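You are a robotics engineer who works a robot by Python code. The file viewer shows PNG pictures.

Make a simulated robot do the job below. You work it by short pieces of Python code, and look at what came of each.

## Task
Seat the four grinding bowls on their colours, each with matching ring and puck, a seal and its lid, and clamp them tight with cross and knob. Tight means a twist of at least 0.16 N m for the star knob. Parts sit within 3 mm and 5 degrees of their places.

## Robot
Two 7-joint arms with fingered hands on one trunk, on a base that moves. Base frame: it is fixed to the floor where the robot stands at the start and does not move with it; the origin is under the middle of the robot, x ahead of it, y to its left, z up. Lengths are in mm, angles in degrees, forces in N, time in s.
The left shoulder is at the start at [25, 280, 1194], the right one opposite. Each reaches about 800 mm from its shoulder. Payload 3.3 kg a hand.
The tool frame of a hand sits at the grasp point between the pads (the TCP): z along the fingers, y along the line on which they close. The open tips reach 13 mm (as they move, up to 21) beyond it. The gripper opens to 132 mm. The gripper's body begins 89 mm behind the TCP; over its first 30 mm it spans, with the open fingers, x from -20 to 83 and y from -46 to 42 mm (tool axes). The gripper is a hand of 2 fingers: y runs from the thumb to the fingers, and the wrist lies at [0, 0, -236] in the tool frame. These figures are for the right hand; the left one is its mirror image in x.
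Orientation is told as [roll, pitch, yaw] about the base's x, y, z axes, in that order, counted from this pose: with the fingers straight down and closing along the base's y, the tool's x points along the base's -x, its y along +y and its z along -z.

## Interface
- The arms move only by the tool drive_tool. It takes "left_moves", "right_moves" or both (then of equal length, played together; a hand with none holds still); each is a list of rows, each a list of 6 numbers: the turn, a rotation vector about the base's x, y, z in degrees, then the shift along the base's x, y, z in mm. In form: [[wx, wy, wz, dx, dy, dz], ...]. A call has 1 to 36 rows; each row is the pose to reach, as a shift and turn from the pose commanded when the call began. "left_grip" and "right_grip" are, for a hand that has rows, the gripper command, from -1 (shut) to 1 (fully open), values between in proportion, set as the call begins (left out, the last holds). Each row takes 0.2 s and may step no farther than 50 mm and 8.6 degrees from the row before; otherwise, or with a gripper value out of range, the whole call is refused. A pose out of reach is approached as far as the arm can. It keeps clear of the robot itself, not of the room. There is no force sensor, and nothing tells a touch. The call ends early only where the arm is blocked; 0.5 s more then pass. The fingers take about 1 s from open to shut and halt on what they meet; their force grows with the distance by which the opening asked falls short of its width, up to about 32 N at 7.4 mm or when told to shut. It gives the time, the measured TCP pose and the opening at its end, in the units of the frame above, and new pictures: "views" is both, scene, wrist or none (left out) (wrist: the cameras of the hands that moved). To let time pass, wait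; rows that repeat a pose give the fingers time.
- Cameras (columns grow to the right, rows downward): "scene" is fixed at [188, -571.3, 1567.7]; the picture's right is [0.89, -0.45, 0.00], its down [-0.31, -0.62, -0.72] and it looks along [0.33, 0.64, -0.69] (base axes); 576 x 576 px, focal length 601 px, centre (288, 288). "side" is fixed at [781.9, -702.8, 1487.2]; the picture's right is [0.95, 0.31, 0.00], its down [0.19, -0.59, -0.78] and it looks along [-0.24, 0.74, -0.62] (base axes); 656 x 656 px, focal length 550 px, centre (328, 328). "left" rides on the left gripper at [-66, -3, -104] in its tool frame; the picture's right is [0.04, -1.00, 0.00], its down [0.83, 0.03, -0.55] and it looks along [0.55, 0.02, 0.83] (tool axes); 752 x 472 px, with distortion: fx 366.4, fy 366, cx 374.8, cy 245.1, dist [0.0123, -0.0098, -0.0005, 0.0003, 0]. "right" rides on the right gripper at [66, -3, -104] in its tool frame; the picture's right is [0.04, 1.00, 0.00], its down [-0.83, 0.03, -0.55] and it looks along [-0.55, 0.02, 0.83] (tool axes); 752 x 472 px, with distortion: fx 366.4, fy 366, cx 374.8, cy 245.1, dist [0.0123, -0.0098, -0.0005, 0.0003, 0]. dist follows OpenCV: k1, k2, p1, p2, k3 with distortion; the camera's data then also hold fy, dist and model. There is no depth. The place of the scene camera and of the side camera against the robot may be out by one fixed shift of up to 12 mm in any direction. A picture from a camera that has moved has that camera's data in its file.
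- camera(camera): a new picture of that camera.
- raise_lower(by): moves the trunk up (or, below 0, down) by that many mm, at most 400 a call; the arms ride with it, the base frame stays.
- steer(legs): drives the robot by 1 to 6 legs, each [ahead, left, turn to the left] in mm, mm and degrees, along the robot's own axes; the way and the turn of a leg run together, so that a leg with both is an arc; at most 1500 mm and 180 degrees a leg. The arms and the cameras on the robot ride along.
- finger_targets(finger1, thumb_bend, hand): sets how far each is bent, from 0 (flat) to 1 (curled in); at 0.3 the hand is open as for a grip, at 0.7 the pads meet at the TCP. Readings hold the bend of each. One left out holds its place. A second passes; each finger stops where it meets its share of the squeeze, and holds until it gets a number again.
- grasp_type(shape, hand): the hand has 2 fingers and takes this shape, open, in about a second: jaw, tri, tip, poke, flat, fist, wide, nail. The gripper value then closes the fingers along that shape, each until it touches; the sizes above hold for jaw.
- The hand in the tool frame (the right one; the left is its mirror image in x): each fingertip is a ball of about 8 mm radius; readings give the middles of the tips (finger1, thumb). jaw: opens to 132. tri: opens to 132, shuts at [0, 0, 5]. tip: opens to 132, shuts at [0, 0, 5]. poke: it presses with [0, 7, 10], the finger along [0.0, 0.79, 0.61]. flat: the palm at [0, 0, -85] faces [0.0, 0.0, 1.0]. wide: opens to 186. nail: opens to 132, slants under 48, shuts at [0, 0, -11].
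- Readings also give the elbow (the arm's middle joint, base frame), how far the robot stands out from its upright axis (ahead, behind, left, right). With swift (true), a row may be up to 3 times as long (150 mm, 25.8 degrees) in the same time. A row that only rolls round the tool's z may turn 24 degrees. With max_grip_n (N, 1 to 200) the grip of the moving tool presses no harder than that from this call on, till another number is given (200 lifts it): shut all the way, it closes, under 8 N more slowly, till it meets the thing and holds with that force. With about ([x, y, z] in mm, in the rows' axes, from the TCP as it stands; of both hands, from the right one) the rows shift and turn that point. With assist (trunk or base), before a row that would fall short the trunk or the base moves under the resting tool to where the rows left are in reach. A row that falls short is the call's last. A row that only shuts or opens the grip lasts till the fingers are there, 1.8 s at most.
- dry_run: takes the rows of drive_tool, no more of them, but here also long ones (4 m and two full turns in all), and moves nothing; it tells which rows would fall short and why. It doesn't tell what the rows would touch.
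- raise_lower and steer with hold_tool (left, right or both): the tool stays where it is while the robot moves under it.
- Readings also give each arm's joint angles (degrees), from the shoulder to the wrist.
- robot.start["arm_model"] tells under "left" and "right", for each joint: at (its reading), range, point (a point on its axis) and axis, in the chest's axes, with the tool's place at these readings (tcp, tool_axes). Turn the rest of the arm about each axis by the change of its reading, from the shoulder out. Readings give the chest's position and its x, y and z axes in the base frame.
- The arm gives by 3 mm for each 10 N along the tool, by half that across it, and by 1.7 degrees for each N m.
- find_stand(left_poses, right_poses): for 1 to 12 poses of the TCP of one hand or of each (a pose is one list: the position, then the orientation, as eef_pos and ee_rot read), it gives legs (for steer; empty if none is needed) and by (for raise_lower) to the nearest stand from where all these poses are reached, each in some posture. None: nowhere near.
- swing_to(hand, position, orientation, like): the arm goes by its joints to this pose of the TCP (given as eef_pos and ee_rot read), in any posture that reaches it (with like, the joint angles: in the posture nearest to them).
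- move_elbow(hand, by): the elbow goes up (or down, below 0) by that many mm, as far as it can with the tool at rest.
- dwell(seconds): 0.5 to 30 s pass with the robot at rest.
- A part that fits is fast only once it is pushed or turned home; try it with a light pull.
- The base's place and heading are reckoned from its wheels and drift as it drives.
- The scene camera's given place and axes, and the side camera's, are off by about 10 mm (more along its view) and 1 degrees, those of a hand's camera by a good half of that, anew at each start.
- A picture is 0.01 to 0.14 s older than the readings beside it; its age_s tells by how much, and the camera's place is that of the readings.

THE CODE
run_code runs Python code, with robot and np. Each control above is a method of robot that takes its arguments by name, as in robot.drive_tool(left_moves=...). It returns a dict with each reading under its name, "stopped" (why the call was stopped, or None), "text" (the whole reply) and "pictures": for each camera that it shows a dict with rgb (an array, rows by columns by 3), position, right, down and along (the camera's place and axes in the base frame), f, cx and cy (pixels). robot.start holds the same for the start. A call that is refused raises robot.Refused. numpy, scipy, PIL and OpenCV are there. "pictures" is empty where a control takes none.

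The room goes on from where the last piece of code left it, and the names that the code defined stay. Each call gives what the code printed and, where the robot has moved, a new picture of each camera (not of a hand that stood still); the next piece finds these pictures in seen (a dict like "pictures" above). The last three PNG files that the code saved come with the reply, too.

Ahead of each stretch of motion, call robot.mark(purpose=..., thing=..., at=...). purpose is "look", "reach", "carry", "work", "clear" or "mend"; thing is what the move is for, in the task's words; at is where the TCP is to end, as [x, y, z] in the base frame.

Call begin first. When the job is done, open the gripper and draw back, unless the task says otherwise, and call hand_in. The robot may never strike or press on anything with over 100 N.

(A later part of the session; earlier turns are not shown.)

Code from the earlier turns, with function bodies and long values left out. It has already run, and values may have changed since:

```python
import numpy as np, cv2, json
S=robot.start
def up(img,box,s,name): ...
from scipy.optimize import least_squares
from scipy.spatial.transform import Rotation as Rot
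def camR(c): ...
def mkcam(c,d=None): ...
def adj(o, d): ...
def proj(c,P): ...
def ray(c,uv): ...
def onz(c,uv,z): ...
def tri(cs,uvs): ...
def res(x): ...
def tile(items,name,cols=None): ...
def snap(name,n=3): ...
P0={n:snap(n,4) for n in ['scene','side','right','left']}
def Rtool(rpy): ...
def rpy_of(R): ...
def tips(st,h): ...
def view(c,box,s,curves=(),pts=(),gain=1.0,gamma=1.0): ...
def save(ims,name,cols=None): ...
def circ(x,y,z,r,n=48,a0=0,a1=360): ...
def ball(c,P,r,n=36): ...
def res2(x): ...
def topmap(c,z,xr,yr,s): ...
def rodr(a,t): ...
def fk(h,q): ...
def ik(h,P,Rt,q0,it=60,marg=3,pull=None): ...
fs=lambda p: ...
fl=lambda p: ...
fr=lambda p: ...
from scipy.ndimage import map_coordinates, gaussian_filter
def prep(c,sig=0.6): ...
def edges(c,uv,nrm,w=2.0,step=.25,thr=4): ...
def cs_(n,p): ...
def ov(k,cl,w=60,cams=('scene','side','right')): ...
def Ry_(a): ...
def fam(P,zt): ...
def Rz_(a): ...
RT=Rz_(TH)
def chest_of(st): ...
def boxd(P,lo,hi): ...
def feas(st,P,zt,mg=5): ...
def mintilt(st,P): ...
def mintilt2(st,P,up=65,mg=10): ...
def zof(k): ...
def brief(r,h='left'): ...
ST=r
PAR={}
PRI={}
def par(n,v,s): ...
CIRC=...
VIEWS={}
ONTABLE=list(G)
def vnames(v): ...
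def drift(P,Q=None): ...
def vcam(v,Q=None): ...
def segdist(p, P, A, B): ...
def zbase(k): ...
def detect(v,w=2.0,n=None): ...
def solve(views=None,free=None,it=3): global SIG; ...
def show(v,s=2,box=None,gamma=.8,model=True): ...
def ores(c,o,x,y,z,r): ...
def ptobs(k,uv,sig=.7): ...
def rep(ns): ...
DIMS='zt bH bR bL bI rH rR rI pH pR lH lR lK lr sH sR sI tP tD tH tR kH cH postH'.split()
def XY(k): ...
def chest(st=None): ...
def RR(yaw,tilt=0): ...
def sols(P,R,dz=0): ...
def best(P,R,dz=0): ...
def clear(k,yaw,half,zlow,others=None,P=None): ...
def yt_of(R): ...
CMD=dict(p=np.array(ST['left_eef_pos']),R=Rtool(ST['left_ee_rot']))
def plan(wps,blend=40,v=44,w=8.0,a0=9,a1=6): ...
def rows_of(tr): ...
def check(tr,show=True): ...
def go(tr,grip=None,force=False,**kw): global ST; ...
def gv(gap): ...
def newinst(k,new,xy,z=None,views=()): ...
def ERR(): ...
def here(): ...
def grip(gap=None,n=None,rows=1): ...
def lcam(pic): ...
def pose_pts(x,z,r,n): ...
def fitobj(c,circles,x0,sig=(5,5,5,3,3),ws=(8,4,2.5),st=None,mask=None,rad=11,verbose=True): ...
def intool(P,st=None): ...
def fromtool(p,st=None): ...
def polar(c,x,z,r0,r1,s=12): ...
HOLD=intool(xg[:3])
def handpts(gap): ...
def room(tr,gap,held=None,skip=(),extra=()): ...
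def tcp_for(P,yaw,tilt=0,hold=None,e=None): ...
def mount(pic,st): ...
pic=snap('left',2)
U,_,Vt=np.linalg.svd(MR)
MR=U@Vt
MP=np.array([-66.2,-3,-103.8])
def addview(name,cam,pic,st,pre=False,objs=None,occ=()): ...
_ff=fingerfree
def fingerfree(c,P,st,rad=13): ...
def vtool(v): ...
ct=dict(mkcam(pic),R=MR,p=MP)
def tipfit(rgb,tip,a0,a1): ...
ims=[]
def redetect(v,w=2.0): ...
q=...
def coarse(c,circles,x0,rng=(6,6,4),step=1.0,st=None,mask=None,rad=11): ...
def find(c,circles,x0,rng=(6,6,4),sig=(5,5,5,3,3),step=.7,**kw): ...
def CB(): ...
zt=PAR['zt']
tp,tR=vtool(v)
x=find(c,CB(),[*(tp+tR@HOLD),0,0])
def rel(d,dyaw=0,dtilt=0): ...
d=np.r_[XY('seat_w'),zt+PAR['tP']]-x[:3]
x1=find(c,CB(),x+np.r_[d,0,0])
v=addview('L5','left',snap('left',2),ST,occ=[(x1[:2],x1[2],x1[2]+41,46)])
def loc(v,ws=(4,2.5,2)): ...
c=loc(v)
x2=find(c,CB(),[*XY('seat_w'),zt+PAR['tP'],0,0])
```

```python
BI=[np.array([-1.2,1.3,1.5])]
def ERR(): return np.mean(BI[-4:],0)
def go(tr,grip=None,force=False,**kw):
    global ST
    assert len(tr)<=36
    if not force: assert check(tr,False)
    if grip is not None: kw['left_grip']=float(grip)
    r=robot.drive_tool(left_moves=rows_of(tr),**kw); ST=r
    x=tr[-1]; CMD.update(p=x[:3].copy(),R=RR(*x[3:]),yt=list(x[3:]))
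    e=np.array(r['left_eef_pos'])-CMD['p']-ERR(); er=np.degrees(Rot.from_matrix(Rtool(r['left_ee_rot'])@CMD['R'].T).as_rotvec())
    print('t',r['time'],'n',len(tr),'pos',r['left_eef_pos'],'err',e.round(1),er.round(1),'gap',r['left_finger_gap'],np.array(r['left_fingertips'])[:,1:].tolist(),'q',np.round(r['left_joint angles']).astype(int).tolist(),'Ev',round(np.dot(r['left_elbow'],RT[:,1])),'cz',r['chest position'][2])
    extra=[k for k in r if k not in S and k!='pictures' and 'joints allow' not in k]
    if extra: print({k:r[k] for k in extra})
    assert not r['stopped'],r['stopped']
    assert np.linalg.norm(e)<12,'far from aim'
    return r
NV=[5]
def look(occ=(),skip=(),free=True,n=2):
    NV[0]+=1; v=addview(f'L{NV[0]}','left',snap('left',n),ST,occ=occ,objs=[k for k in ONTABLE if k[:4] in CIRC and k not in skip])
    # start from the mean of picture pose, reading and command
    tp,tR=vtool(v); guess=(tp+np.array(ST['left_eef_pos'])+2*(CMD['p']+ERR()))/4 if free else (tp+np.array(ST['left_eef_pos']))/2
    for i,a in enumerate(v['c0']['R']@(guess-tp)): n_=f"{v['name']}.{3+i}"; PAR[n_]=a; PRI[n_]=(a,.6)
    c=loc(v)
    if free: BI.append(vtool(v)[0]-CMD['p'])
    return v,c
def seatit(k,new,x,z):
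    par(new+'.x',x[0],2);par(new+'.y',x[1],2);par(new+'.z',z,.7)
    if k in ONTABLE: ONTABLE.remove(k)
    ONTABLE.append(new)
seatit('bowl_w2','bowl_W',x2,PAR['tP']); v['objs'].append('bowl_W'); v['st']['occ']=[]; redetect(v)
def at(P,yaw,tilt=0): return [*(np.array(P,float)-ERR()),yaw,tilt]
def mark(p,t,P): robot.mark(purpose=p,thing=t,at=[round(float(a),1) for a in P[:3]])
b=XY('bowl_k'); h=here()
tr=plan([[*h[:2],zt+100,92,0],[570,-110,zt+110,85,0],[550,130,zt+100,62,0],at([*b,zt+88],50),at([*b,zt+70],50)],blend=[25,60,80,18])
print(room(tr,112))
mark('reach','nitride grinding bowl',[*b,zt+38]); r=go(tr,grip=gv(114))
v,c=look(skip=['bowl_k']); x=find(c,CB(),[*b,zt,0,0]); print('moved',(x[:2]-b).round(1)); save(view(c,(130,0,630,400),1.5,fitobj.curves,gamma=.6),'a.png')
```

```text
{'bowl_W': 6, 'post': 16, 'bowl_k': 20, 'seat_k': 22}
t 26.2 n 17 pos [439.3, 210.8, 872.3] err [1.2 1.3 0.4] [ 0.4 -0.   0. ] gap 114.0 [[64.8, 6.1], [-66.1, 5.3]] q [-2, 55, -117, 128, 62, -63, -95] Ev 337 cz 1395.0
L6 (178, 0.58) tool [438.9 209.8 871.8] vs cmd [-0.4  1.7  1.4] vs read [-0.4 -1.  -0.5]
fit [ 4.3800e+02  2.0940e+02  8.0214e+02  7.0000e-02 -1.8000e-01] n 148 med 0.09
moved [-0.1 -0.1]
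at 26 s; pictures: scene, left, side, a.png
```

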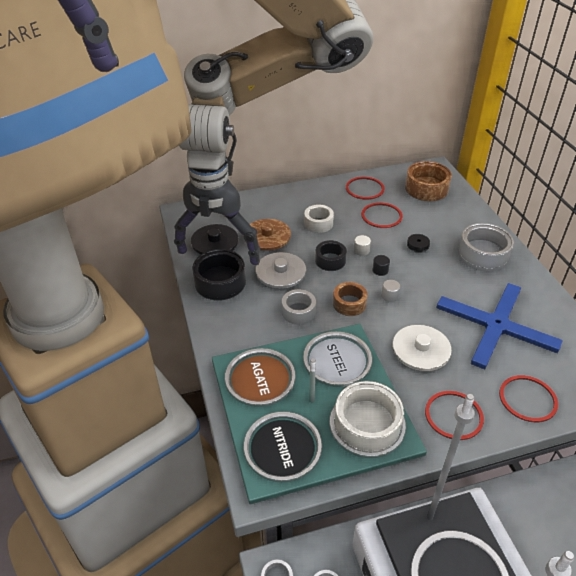

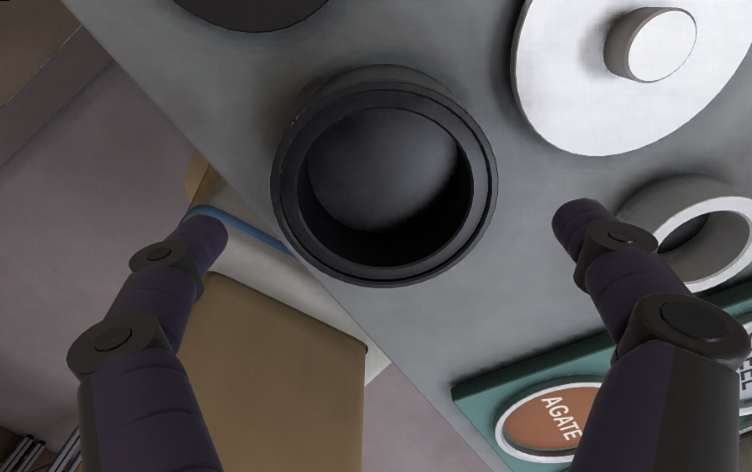

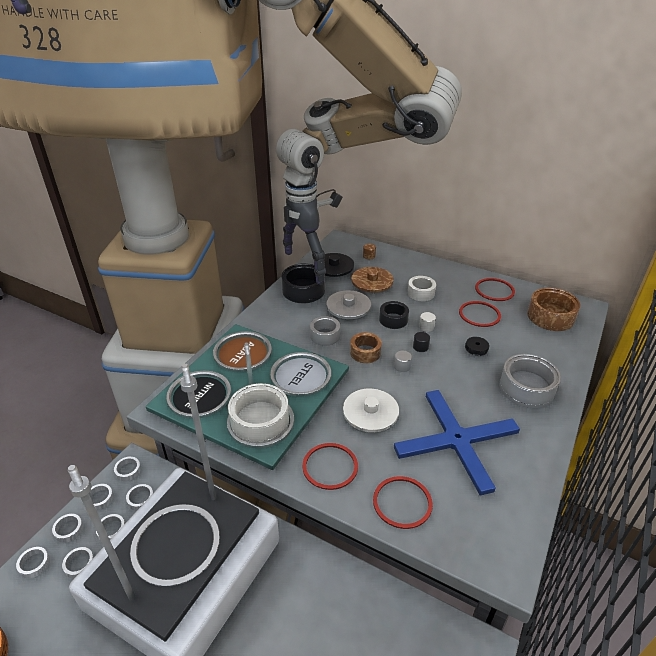

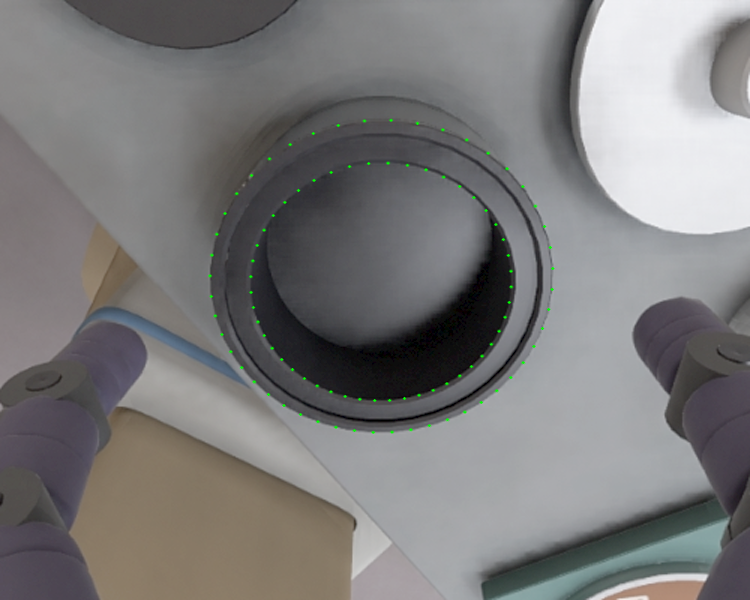

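```python
def down_to(P,v=20):
    """straight from the hover to the TCP place P (true frame), side correction first"""
    t=np.array(at(P,*CMD['yt'])); h=here()
    return go(plan([[t[0],t[1],h[2]+(t[2]-h[2])*.35,*h[3:]],t],blend=8,v=v))
def inhand(circles,P,rng=(6,6,4),**kw):
    pic=snap('left',2); c=lcam(pic); c0=mkcam(pic); R=c0['R'].T@MR; p=c0['p']-R@MP
    x=find(c,circles,[*(p+R@P),0,0],rng=rng,**kw); hd=R.T@(x[:3]-p); print('hold',hd.round(2)); inhand.c=c; inhand.x=x; return hd
def tcp_true(): return CMD['p']+ERR()
down_to([*x[:2],zt+37]); hg=CMD['R'].T@(x[:3]-tcp_true())
s=XY('seat_k'); mark('carry','nitride grinding bowl',[*s,zt+52]); grip()
HOLD=inhand(CB(),hg)
h=here(); yaw=22; end=tcp_for([*s,zt+29],yaw)
tr=plan([[*h[:2],zt+76,50,0],[452,70,zt+78,35,0],[375,-40,zt+78,22,0],[*end[:2],zt+76,yaw,0],end],blend=[20,60,50,10],v=38,a0=6)
rm=room(tr,84,(HOLD,46,41),skip=['bowl_k']); print(rm); assert min(rm.values())>5
r=go(tr); ONTABLE.remove('bowl_k')
def overseat(circles,R_,H_,target,rng=(4,4,3),skip=()):
    P=tcp_true()+CMD['R']@HOLD; v,c=look(occ=[(P[:2],P[2],P[2]+H_,R_+2)],skip=skip); tp,tR=vtool(v)
    x=find(c,circles,[*(tp+tR@HOLD),0,0],rng=rng); d=np.array(target)-x[:3]; print('hold',(tR.T@(x[:3]-tp)).round(2),'to go',d.round(2)); return x,d,v,c
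x,d,v,c=overseat(CB(),46,41,[*s,zt+PAR['tP']])
save(view(c,(130,0,630,400),1.5,fitobj.curves+[(circ(*s,zt+PAR['tH'],PAR['tR']),(255,0,0))],gamma=.6),'a.png')
```

```text
t 27.3 n 4 pos [437.5, 211.0, 838.4] err [-0.5  1.6 -0.5] [ 0.3 -0.1  0.3] gap 114.0 [[64.8, 6.1], [-66.1, 5.3]] q [1, 55, -114, 120, 41, -62, -75] Ev 326 cz 1395.0
t 29.5 n 1 pos [437.8, 210.9, 838.4] err [-0.2  1.5 -0.5] [ 0.4 -0.  -0.1] gap 79.9 [[46.4, 5.3], [-52.9, 5.0]] q [1, 55, -114, 120, 40, -62, -75] Ev 326 cz 1395.0
fit [ 4.4113e+02  2.0815e+02  8.0142e+02  3.0000e-02 -2.0000e-02] n 159 med 0.11
hold [-0.72 -3.06 36.63]
{'seat_k': 8, 'lid_s': 17, 'ring_s': 18, 'seat_a': 20}
t 33.8 n 17 pos [382.6, -146.2, 868.2] err [-0.2  0.6  0.7] [ 0.2 -0.1  0.1] gap 79.5 [[46.4, 5.3], [-51.3, 5.2]] q [61, 17, -104, 88, -66, -27, -12] Ev 27 cz 1396.2
L7 (96, 0.18) tool [ 381.8 -145.6  867.1] vs cmd [-1.9  2.7  1. ] vs read [-0.8  0.6 -1.1]
fit [ 3.8268e+02 -1.4802e+02  8.2992e+02 -4.0000e-01  3.3000e-01] n 152 med 0.1
hold [ 0.12 -2.6  37.19] to go [  1.94  -1.37 -13.46]
at 34 s; pictures: scene, left, side, a.png
```

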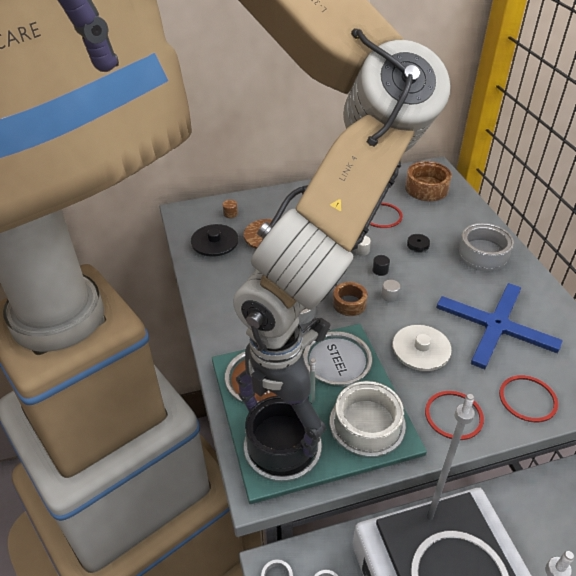

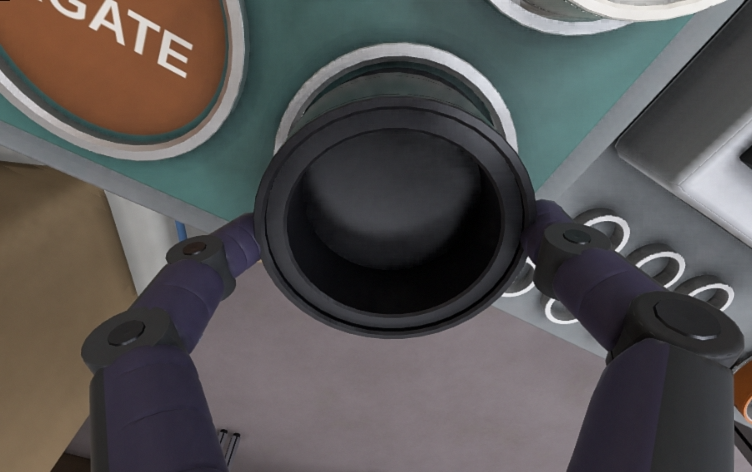

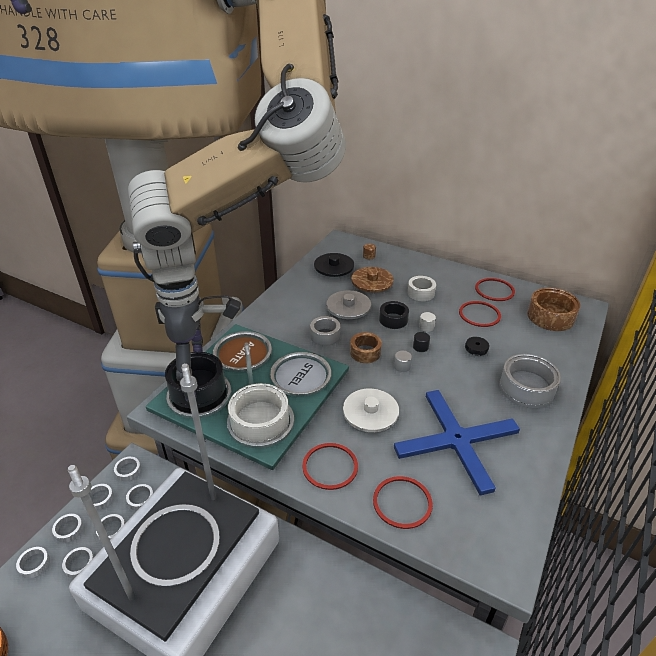

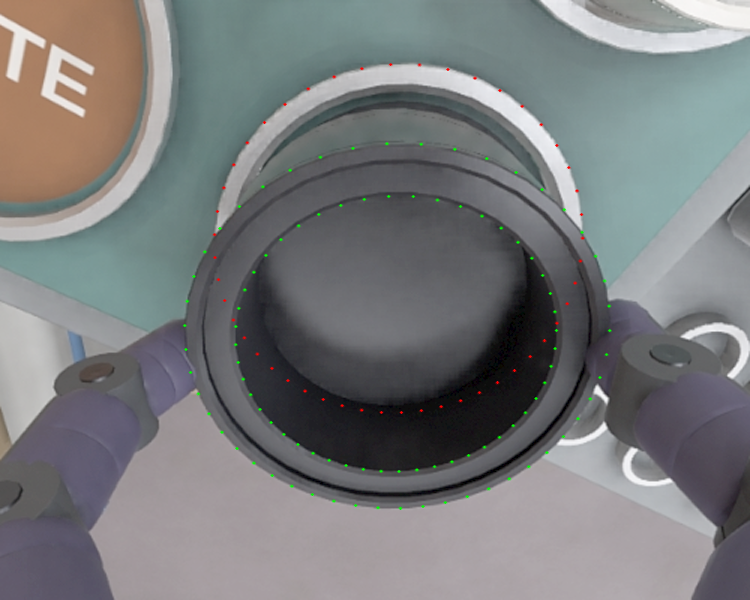

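```python
def setdown(d,extra=.8,v=6):
    return go(plan([rel([d[0],d[1],min(-1,d[2]*.25)]),rel([d[0],d[1],d[2]-extra])],blend=2,v=v,a0=3,a1=2))
def verify(circles,target,R_,H_,rng=(4,4,3),skip=()):
    v,c=look(occ=[(target[:2],target[2],target[2]+H_,R_+2)],skip=skip); x=find(c,circles,[*target,0,0],rng=rng); print('OFF',(x[:3]-target).round(2),'tilt',x[3:].round(1)); return x,v,c
setdown(d); mark('clear','nitride grinding bowl',CMD['p']); grip(110)
x,v,c=verify(CB(),np.r_[s,zt+PAR['tP']],46,41); assert abs(x[2]-zt-PAR['tP'])<1.5 and np.abs(x[3:]).max()<2
seatit('bowl_k','bowl_K',x,PAR['tP'])
for k,ps in [('bowl_s',[(0,10),(0,15),(10,15),(10,20)]),('bowl_a',[(15,20),(15,25),(15,30),(25,30)])]:
    for y_,t_ in ps: print(k,y_,t_,best([*XY(k),zt+37],RR(y_,t_)),best([*XY(k),zt+90],RR(y_,t_)) is not None)
print(best([*XY('seat_s'),zt+52],RR(34,15)),best([*XY('seat_a'),zt+52],RR(124,25)),best([*XY('seat_a'),zt+52],RR(100,25)))
```

```text
t 34.8 n 4 pos [384.4, -149.4, 853.9] err [-0.  -1.6  0.8] [ 0.1 -0.1  0.1] gap 79.4 [[46.4, 5.3], [-51.3, 5.2]] q [60, 17, -104, 84, -64, -26, -15] Ev 30 cz 1396.3
t 36.1 n 1 pos [383.2, -148.9, 852.8] err [-1.2 -1.1 -0.3] [ 0.  -0.1  0.1] gap 111.3 [[62.6, 5.4], [-64.1, 5.2]] q [60, 17, -104, 84, -64, -26, -15] Ev 27 cz 1396.3
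L8 (90, 0.19) tool [ 384.1 -147.3  852.2] vs cmd [-1.5  2.4  0.4] vs read [ 0.9  1.6 -0.6]
fit [ 3.8502e+02 -1.4990e+02  8.1656e+02  1.4000e-01 -4.0000e-02] n 170 med 0.1
OFF [ 0.4  -0.52  0.1 ] tilt [ 0.1 -0. ]
bowl_s 0 10 {'q': [44.0, 63.0, -111.0, 38.0, -25.0, 18.0, -105.0], 'mg': 36, 'q7': (-143, -81), 'Ev': 238} True
bowl_s 0 15 {'q': [39.0, 67.0, -100.0, 47.0, -27.0, 5.0, -108.0], 'mg': 45, 'q7': (-146, -84), 'Ev': 277} True
bowl_s 10 15 {'q': [42.0, 64.0, -104.0, 44.0, -30.0, 6.0, -97.0], 'mg': 42, 'q7': (-139, -75), 'Ev': 263} True
bowl_s 10 20 {'q': [39.0, 66.0, -96.0, 50.0, -31.0, -5.0, -99.0], 'mg': 48, 'q7': (-131, -75), 'Ev': 281} True
bowl_a 15 20 {'q': [-5.0, 69.0, -83.0, 35.0, -1.0, 14.0, -90.0], 'mg': 33, 'q7': (-128, 156), 'Ev': 357} True
bowl_a 15 25 {'q': [-6.0, 71.0, -83.0, 43.0, -1.0, 3.0, -90.0], 'mg': 41, 'q7': (-178, 179), 'Ev': 382} True
bowl_a 15 30 {'q': [-7.0, 72.0, -82.0, 49.0, -1.0, -7.0, -90.0], 'mg': 47, 'q7': (-178, 179), 'Ev': 395} True
bowl_a 25 30 {'q': [6.0, 71.0, -95.0, 47.0, -8.0, -5.0, -77.0], 'mg': 45, 'q7': (-177, 179), 'Ev': 382} True
{'q': [65.0, 31.0, -120.0, 96.0, -65.0, -26.0, 1.0], 'mg': 19, 'q7': (-179, 177), 'Ev': 264} {'q': [63.0, 28.0, -118.0, 90.0, -53.0, 1.0, 81.0], 'mg': 29, 'q7': (65, 93), 'Ev': 123} {'q': [65.0, 18.0, -120.0, 85.0, -61.0, 2.0, 65.0], 'mg': 23, 'q7': (54, 79), 'Ev': 69}
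at 36 s; pictures: scene, left, side
```

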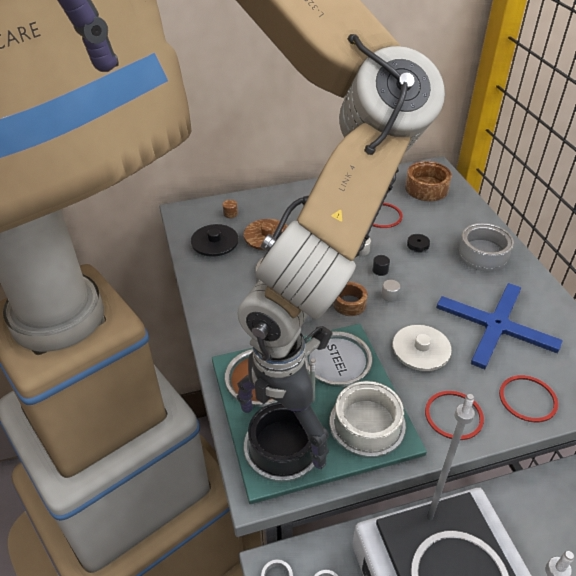

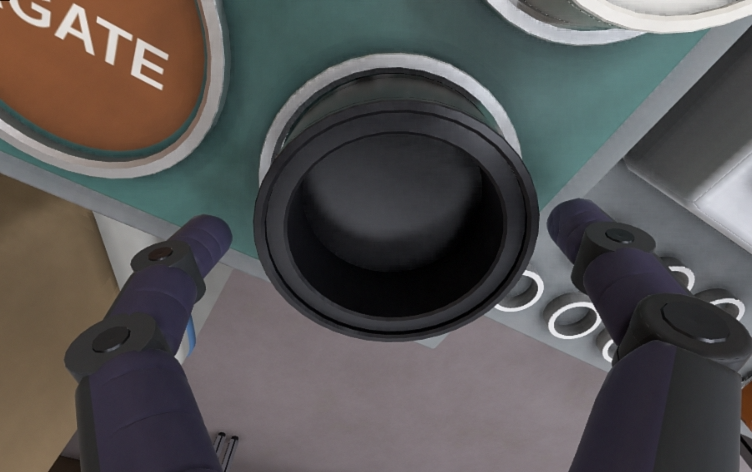

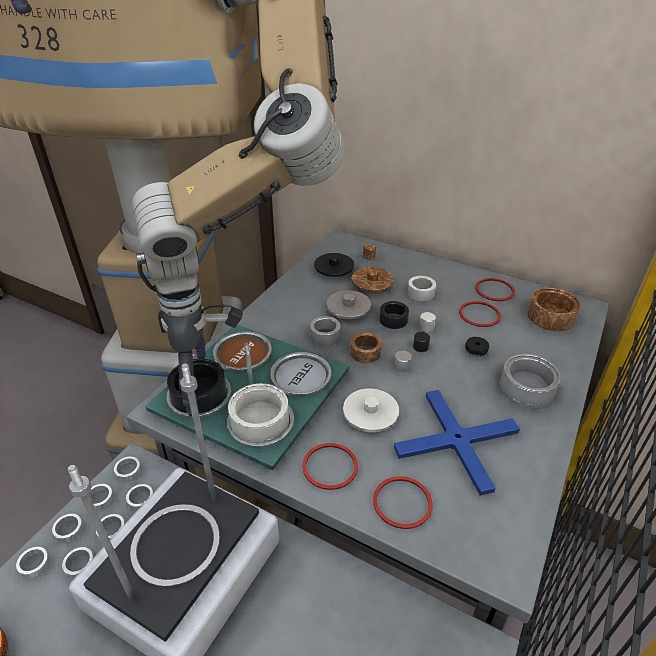

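```python
def hover_find(k,circles,H_,rng=(6,6,2),tol=4):
    v,c=look(skip=[k]); x=find(c,circles,[*XY(k),zt,0,0],rng=rng,sig=(5,5,1,.5,.5)); mv=x[:2]-XY(k); print('moved',mv.round(1))
    hover_find.img=view(c,(130,0,630,400),1.5,fitobj.curves,gamma=.7)
    if np.linalg.norm(mv)>tol or fitobj.med>.4 or abs(x[2]-zt)>2: save(hover_find.img,'a.png'); raise RuntimeError('part not where expected')
    v['objs'].append(k); redetect(v); return x
_fit=fitobj
def fitobj(c,circles,x0,**kw):
    x=_fit(c,circles,x0,**dict(kw,verbose=False))
    # median edge distance in px
    dd=[]
    for z,r,_ in circles:
        Rm=Rot.from_rotvec(np.radians([x[3],x[4],0])).as_matrix(); uv=proj(c,pose_pts(x,z,r,1500)[0]); dd.append(np.linalg.norm(fitobj.e[:,None]-uv[None],axis=-1).min(1))
    fitobj.med=float(np.median(np.min(dd,0))) if len(fitobj.e) else 9
    if kw.get('verbose',True): print('fit',np.round(x,1).tolist(),'n',len(fitobj.e),'med',round(fitobj.med,2))
    return x
np.set_printoptions(suppress=True)
b=XY('bowl_s'); h=here(); yw,tl=10,12; Rg=RR(yw,tl)
gp=np.r_[b,zt+31.5]-Rg@[0,0,5.5]
tr=plan([[*h[:2],zt+145,22,0],[620,-60,zt+135,16,5],at(gp+[-12,0,60],yw,tl),at(gp+[0,0,33],yw,tl)],blend=[45,120,30])
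rm=room(tr,114); print(rm); assert min(rm.values())>4
mark('reach','steel grinding bowl',gp); go(tr,grip=gv(114))
x=hover_find('bowl_s',CB(),41)
gp=np.r_[x[:2],zt+31.5]-Rg@[0,0,5.5]; down_to(gp); hg=CMD['R'].T@(x[:3]-tcp_true())
s=XY('seat_s'); mark('carry','steel grinding bowl',[*s,zt+52]); grip()
HOLD=inhand(CB(),hg)
h=here(); yaw=38; end=tcp_for([*s,zt+29],yaw,tl)
tr=plan([[h[0]-8,h[1],zt+92,yw,tl],[end[0]+25,end[1]+5,zt+92,yaw,tl],end],blend=[30,25],v=38,a0=6)
rm=room(tr,84,(HOLD,46,41),skip=['bowl_s']); print(rm); assert min(rm.values())>5
r=go(tr); ONTABLE.remove('bowl_s')
x,d,v,c=overseat(CB(),46,41,[*s,zt+PAR['tP']])
save(view(c,(130,0,630,400),1.5,fitobj.curves+[(circ(*s,zt+PAR['tH'],PAR['tR']),(255,0,0))],gamma=.8),'a.png')
```

```text
{'bowl_K': 6, 'seat_k': 19, 'bowl_s': 21, 'seat_a': 25}
t 41.2 n 21 pos [904.7, 52.5, 871.6] err [-0.7 -0.8 -0.2] [ 0.  -0.1  0.3] gap 113.0 [[65.3, 4.6], [-65.2, 5.2]] q [58, 72, -118, 56, -31, 8, -94] Ev 251 cz 1394.5
L9 (58, 0.23) tool [904.4  52.4 871.9] vs cmd [-2.2  1.1  1.2] vs read [-0.3 -0.1  0.3]
fit [906.8, 54.4, 801.5, 0.1, -0.1] n 150 med 0.24
moved [0.3 0.9]
t 42.5 n 4 pos [905.4, 50.9, 837.3] err [-0.3 -3.3 -1.5] [ 0.  -0.   0.3] gap 113.0 [[65.3, 4.6], [-65.2, 5.2]] q [49, 64, -118, 45, -26, 13, -91] Ev 234 cz 1394.5
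t 44.6 n 1 pos [906.1, 53.3, 838.9] err [ 0.4 -0.9  0.1] [0.2 0.  0.5] gap 82.4 [[49.9, 5.0], [-50.6, 4.6]] q [49, 64, -118, 45, -26, 13, -90] Ev 232 cz 1394.5
fit [908.0, 54.8, 801.1, -0.0, -0.1] n 168 med 0.32
hold [ 5.98  0.01 36.44]
{'seat_s': 8, 'seat_a': 25, 'seat_w': 25, 'puck_s': 29}
t 48.6 n 17 pos [527.0, -52.4, 868.9] err [-0.5 -0.9  1.1] [-0.  -0.1 -0.1] gap 82.1 [[49.7, 6.6], [-49.1, 5.0]] q [62, 37, -110, 102, -71, -29, 3] Ev 94 cz 1395.7
L10 (260, 0.28) tool [526.6 -51.9 868.8] vs cmd [-2.5  1.5  2. ] vs read [-0.4  0.5 -0.1]
fit [528.2, -50.3, 832.1, 1.1, 1.4] n 142 med 0.4
hold [ 5.38  0.27 36.33] to go [  0.66  -0.12 -15.65]
at 49 s; pictures: scene, left, side, a.png
```

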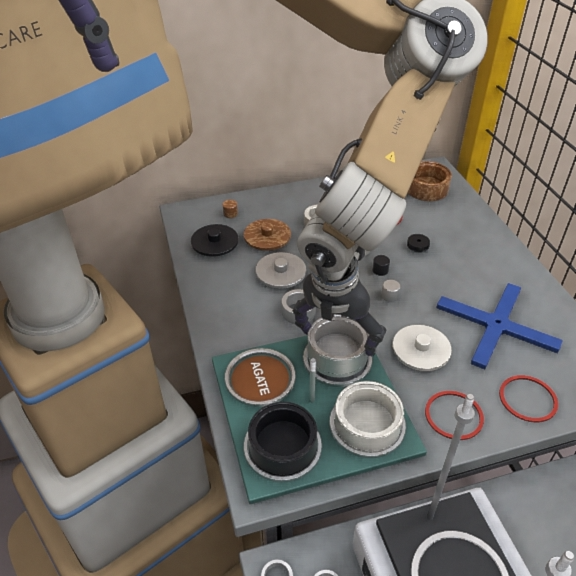

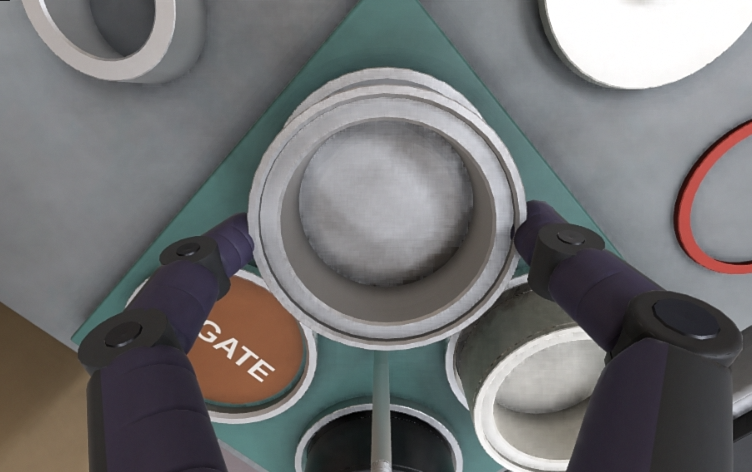

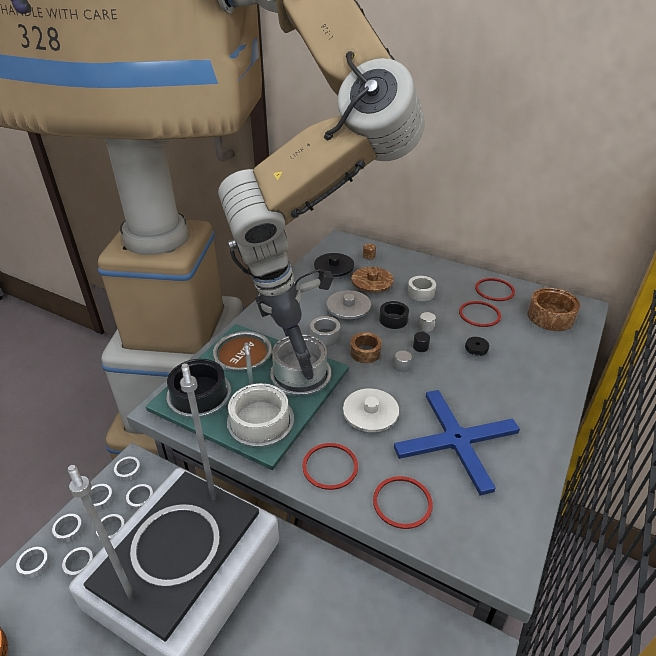

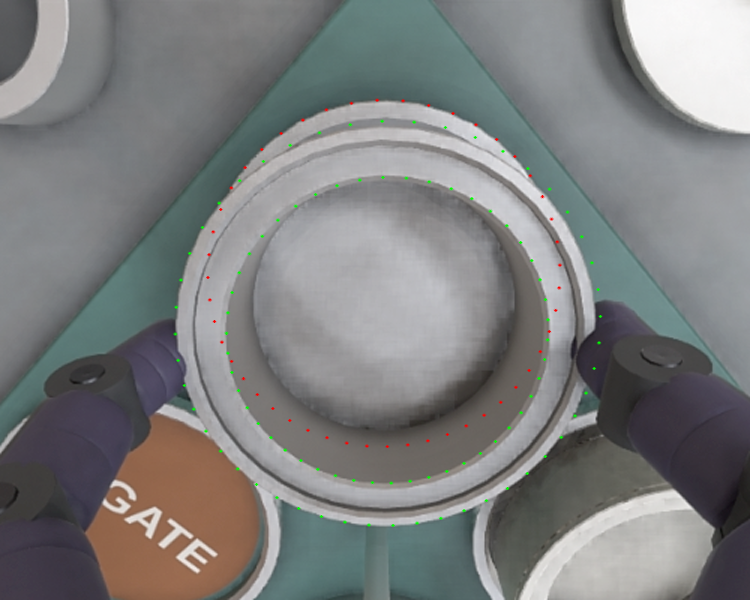

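```python
tp,tR=vtool(v)
for x0 in [np.r_[tp+tR@HOLD,0,0],np.r_[tp+tR@HOLD-[0,0,1.5],0,0]]:
    x=fitobj(c,CB(),x0,ws=(2.5,2,1.5),sig=(3,3,3,1,1)); print(np.r_[s,zt+PAR['tP']]-x[:3])
x=find(c,CB()+[(PAR['bH'],42.7,0)],x,rng=(2,2,2),step=.4,sig=(3,3,3,1,1)); print(np.r_[s,zt+PAR['tP']]-x[:3])
save([polar(c,x,PAR['bH'],32,50),polar(c,x,PAR['bL'],32,50)],'a.png',1)
```

```text
fit [527.6, -51.4, 830.7, -1.0, 0.5] n 162 med 0.27
[  1.28625608   0.99866873 -14.23310364]
fit [527.6, -51.4, 830.7, -1.0, 0.5] n 162 med 0.27
[  1.29122614   1.00295535 -14.22749925]
fit [527.8, -51.2, 831.2, -0.7, 1.0] n 172 med 0.36
[  1.04654982   0.79602218 -14.73185083]
at 49 s; pictures: a.png
```

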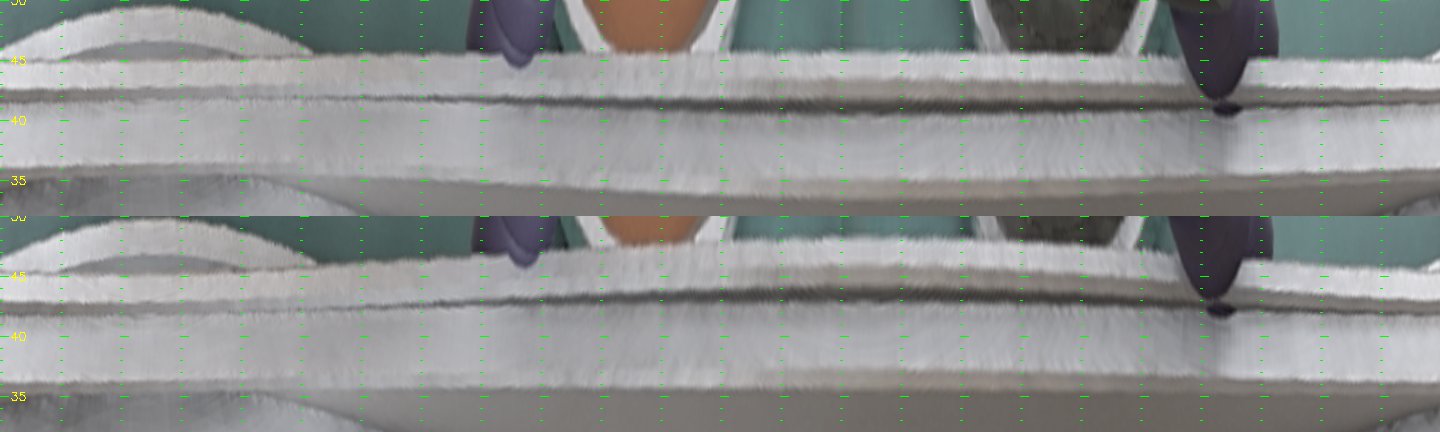

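```python
d=np.array([1.2,.9,-14.4])
setdown(d); mark('clear','steel grinding bowl',CMD['p']); grip(110)
x,v,c=verify(CB(),np.r_[s,zt+PAR['tP']],46,41,rng=(2,2,1)); assert abs(x[2]-zt-PAR['tP'])<1.5 and np.abs(x[3:]).max()<2
seatit('bowl_s','bowl_S',x,PAR['tP'])
b=XY('bowl_a'); h=here(); yw,tl=22,25; Rg=RR(yw,tl)
gp=np.r_[b,zt+31.5]-Rg@[0,0,5.5]
tr=plan([[h[0]-4,h[1]-3,zt+105,38,12],at(gp+[-25,-10,62],yw,tl),at(gp+[0,0,33],yw,tl)],blend=[28,30])
rm=room(tr,114); print(rm); assert min(rm.values())>4
mark('reach','agate grinding bowl',gp); go(tr,grip=gv(114))
x=hover_find('bowl_a',CB(),41)
gp=np.r_[x[:2],zt+31.5]-Rg@[0,0,5.5]; down_to(gp); hg=CMD['R'].T@(x[:3]-tcp_true())
s=XY('seat_a'); mark('carry','agate grinding bowl',[*s,zt+52]); grip()
HOLD=inhand(CB(),hg,rng=(5,5,2))
h=here(); yaw=122; end=tcp_for([*s,zt+29],yaw,tl)
tr=plan([[h[0]-12,h[1]-5,zt+95,yw,tl],[600,110,zt+105,85,tl],[end[0]+8,end[1]+30,zt+100,yaw-4,tl],end],blend=[30,100,28],v=38,a0=6)
rm=room(tr,84,(HOLD,46,41),skip=['bowl_a']); print(rm); assert min(rm.values())>5
r=go(tr); ONTABLE.remove('bowl_a')
x,d,v,c=overseat(CB(),46,41,[*s,zt+PAR['tP']],rng=(2.5,2.5,1.5))
save(view(c,(130,0,630,400),1.5,fitobj.curves+[(circ(*s,zt+PAR['tH'],PAR['tR']),(255,0,0))],gamma=.8),'a.png')
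```

```text
t 49.5 n 4 pos [529.6, -51.3, 854.2] err [ 1.4 -0.7  1.5] [ 0.3 -0.1 -0.1] gap 82.1 [[49.7, 6.6], [-49.1, 5.0]] q [60, 36, -110, 98, -68, -30, 0] Ev 95 cz 1395.7
t 51.1 n 1 pos [527.4, -52.2, 852.7] err [-0.8 -1.6 -0. ] [ 0.1 -0.1 -0. ] gap 112.3 [[63.1, 6.1], [-64.5, 4.5]] q [60, 36, -110, 98, -68, -30, -1] Ev 97 cz 1395.7
L11 (227, 0.39) tool [528.  -51.1 853.5] vs cmd [-2.2  1.4  1.9] vs read [0.6 1.1 0.8]
fit [529.2, -49.9, 816.8, 0.2, 0.0] n 177 med 0.28
OFF [0.3  0.46 0.37] tilt [0.2 0. ]
{'bowl_S': 8, 'seat_s': 20, 'bowl_a': 21, 'seat_a': 33}
t 55.4 n 19 pos [941.7, 282.9, 870.3] err [ 0.   2.9 -1.1] [0.1 0.  0.1] gap 114.1 [[64.9, 5.9], [-66.1, 4.4]] q [29, 79, -130, 58, 3, -2, -70] Ev 322 cz 1395.5
L12 (96, 0.42) tool [941.1 281.  870.2] vs cmd [-2.7  2.5  0.2] vs read [-0.6 -1.9 -0.1]
fit [943.9, 281.3, 801.9, 0.1, 0.1] n 172 med 0.24
moved [0.1 0.4]
t 57.3 n 4 pos [942.3, 279.4, 838.5] err [ 0.6 -1.1  0.1] [0.1 0.  0.1] gap 114.1 [[64.9, 5.9], [-66.1, 4.4]] q [19, 72, -123, 47, 4, 1, -66] Ev 314 cz 1393.7
t 59.4 n 1 pos [942.3, 279.4, 838.1] err [ 0.6 -1.1 -0.3] [ 0.2 -0.   0.3] gap 80.9 [[48.6, 5.0], [-50.2, 4.3]] q [18, 72, -123, 47, 4, 1, -66] Ev 317 cz 1393.7
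fit [945.3, 281.8, 800.8, 0.4, 0.4] n 167 med 0.3
hold [13.57 -0.51 34.61]
{'seat_a': 8, 'bowl_S': 16, 'seat_k': 25, 'seat_s': 25}
t 65.2 n 24 pos [407.8, -28.3, 866.3] err [-0.3  1.9 -1.7] [0.1 0.1 0.1] gap 80.8 [[48.6, 5.0], [-50.2, 4.3]] q [56, 31, -101, 91, -66, -5, 77] Ev 82 cz 1396.5
L13 (119, 0.32) tool [407.7 -29.  867.8] vs cmd [-2.8  2.9  1.1] vs read [-0.1 -0.7  1.5]
fit [407.1, -26.8, 829.8, -0.3, -0.5] n 164 med 0.26
hold [14.21 -0.63 35.23] to go [  0.18  -1.16 -13.38]
at 65 s; pictures: scene, left, side, a.png
```

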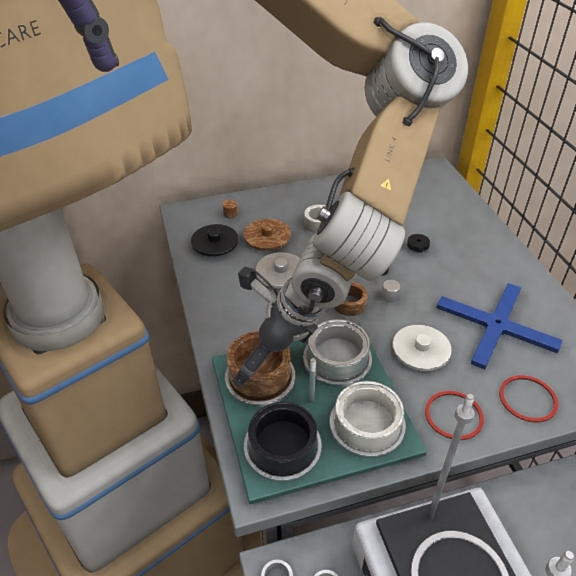

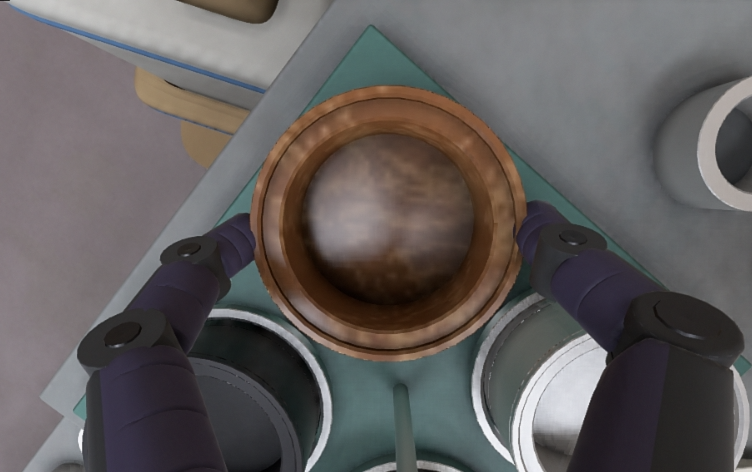

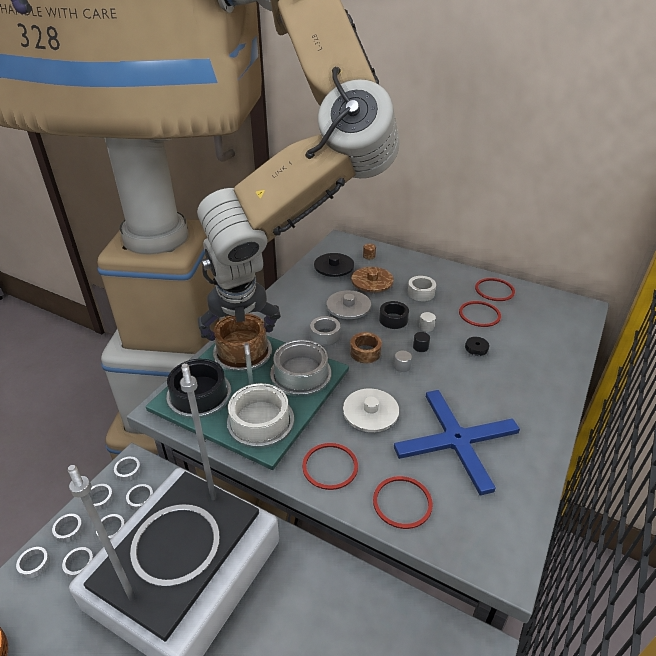

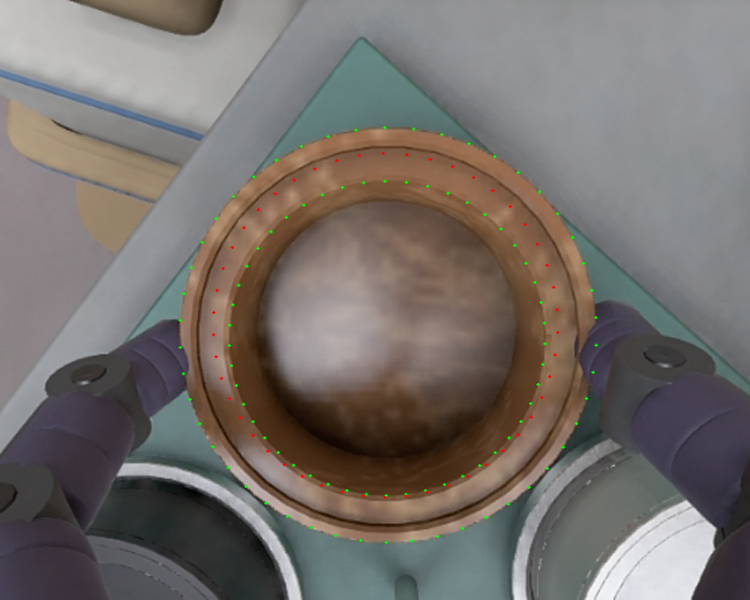

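```python
setdown(d); mark('clear','agate grinding bowl',CMD['p']); grip(110)
x,v,c=verify(CB(),np.r_[s,zt+PAR['tP']],46,41,rng=(2,2,1)); assert abs(x[2]-zt-PAR['tP'])<1.5 and np.abs(x[3:]).max()<2
seatit('bowl_a','bowl_A',x,PAR['tP'])
def CR(): return [(PAR['rH'],PAR['rR'],0),(PAR['rH'],PAR['rI'],0)]
b=XY('ring_s'); h=here(); yw=95
tr=plan([[h[0]+6,h[1]-6,zt+98,122,22],at([b[0]-25,b[1]-15,zt+92],100,4),at([*b,zt+56],yw)],blend=[25,30],v=36)
print(tr.round(0)[:,:3].tolist()); rm=room(tr,110); print(rm)
mark('reach','steel ring',[*b,zt+23])
go(tr[:4]); go(tr[4:],grip=gv(2))
x=hover_find('ring_s',CR(),27)
ims=[hover_find.img]
for n in('scene','side'):
    c=dict(vcam(VIEWS[n+'0']),rgb=snap(n,2)['rgb']); u=proj(c,tcp_true()+[0,0,25])[0].round(); ims.append(view(c,(u[0]-40,u[1]-50,u[0]+40,u[1]+50),6,gamma=.7))
save(ims,'a.png')
```

```text
t 66.4 n 4 pos [408.7, -31.0, 855.0] err [ 0.6 -0.   1.2] [ 0.2  0.1 -0. ] gap 80.8 [[48.6, 5.0], [-50.2, 4.3]] q [55, 30, -102, 87, -65, -5, 74] Ev 82 cz 1396.5
t 67.7 n 1 pos [408.5, -31.0, 853.9] err [ 0.4 -0.   0.1] [0.1 0.1 0.1] gap 111.8 [[63.2, 5.4], [-63.9, 4.6]] q [55, 30, -102, 87, -65, -5, 74] Ev 82 cz 1396.5
L14 (88, 0.31) tool [408.5 -30.5 854.1] vs cmd [-2.1  2.5  1.6] vs read [0.  0.5 0.2]
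fit [407.5, -28.8, 816.6, -0.8, -0.5] n 180 med 0.28
OFF [ 0.23 -0.84  0.09] tilt [-0.8 -0.5]
[[411.0, -34.0, 859.0], [413.0, -36.0, 874.0], [421.0, -32.0, 895.0], [442.0, -10.0, 898.0], [464.0, 15.0, 896.0], [485.0, 38.0, 894.0], [502.0, 57.0, 889.0], [516.0, 68.0, 879.0], [524.0, 73.0, 867.0], [530.0, 77.0, 860.0], [532.0, 78.0, 857.0]]
{'bowl_A': 6, 'ring_a': 16, 'seat_a': 20, 'bowl_S': 23}
t 69.0 n 4 pos [439.9, -8.2, 897.2] err [ 0.1 -0.5 -1.8] [-0.   0.1  0.1] gap 111.9 [[63.2, 5.4], [-63.9, 4.6]] q [59, 40, -103, 110, -69, -17, 81] Ev 107 cz 1397.3
t 70.8 n 7 pos [530.7, 80.2, 857.8] err [ 1.4 -0.1 -0.1] [0.4 0.  0.2] gap 77.6 [[42.0, 4.9], [-56.3, 4.2]] q [41, 66, -112, 121, -31, -46, 26] Ev 250 cz 1396.6
L15 (376, 0.45) tool [530.3  80.  858.1] vs cmd [-1.5  2.1  1.4] vs read [-0.4 -0.2  0.3]
fit [529.7, 80.5, 802.2, -0.1, 0.1] n 147 med 0.35
moved [0.4 0.2]
at 74 s; pictures: scene, left, side
```

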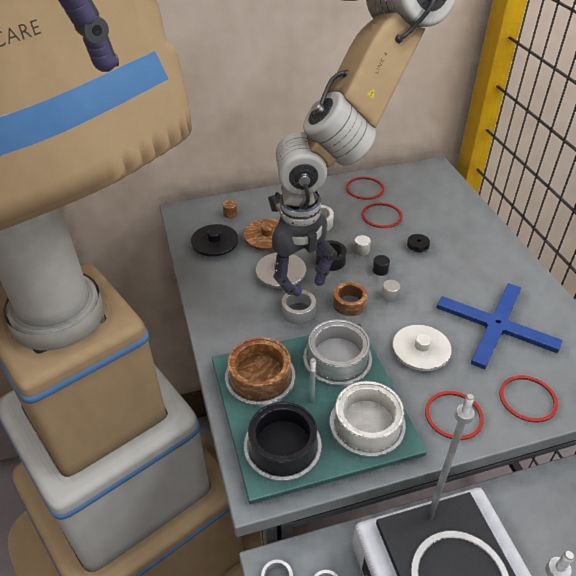

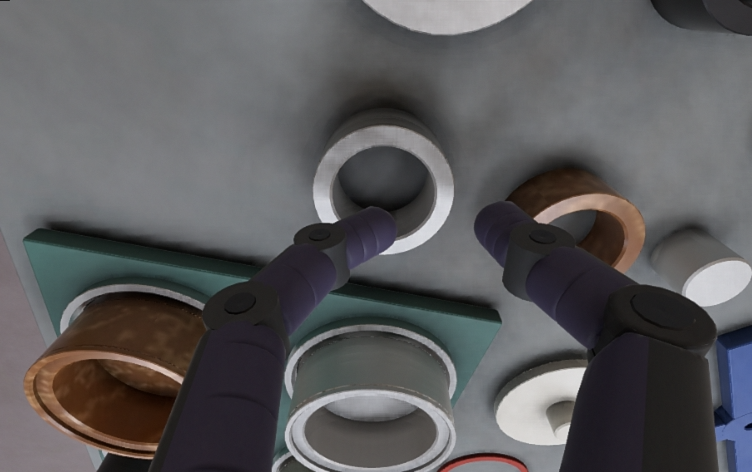

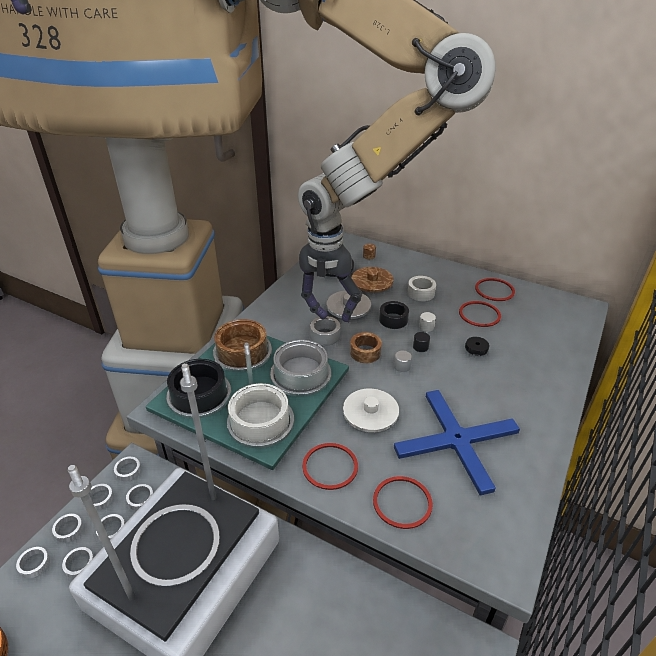

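```python
r=robot.dwell(seconds=0.5); ST=r; print({k:r[k] for k in r if k.startswith('left') or k=='time'})
def zoomhand(P=None,w=40,s=6):
    ims=[]
    for n in('scene','side'):
        c=dict(vcam(VIEWS[n+'0']),rgb=snap(n,3)['rgb']); u=proj(c,tcp_true()+[0,0,25] if P is None else P)[0].round(); ims.append(view(c,(u[0]-w,u[1]-w,u[0]+w,u[1]+w),s,gamma=.7))
    return ims
save(zoomhand(s=8),'b.png')
```

```text
{'time': 75.7, 'left_eef_pos': [530.5, 80.1, 858.0], 'left_ee_rot': [0.0, -0.3, 95.3], 'left_finger_gap': 0.0, 'left_shape': 'jaw', 'left_bend': [0.71, 0.69], 'left_fingertips': [[-0.2, 4.1, 6.0], [-0.1, -10.8, 4.6]], 'left_joint angles': [41.3, 65.7, -111.9, 121.5, -31.4, -46.5, 26.3], 'left_elbow': [707.3, 121.7, 1281.1]}
at 76 s; pictures: scene, left, side, b.png
```

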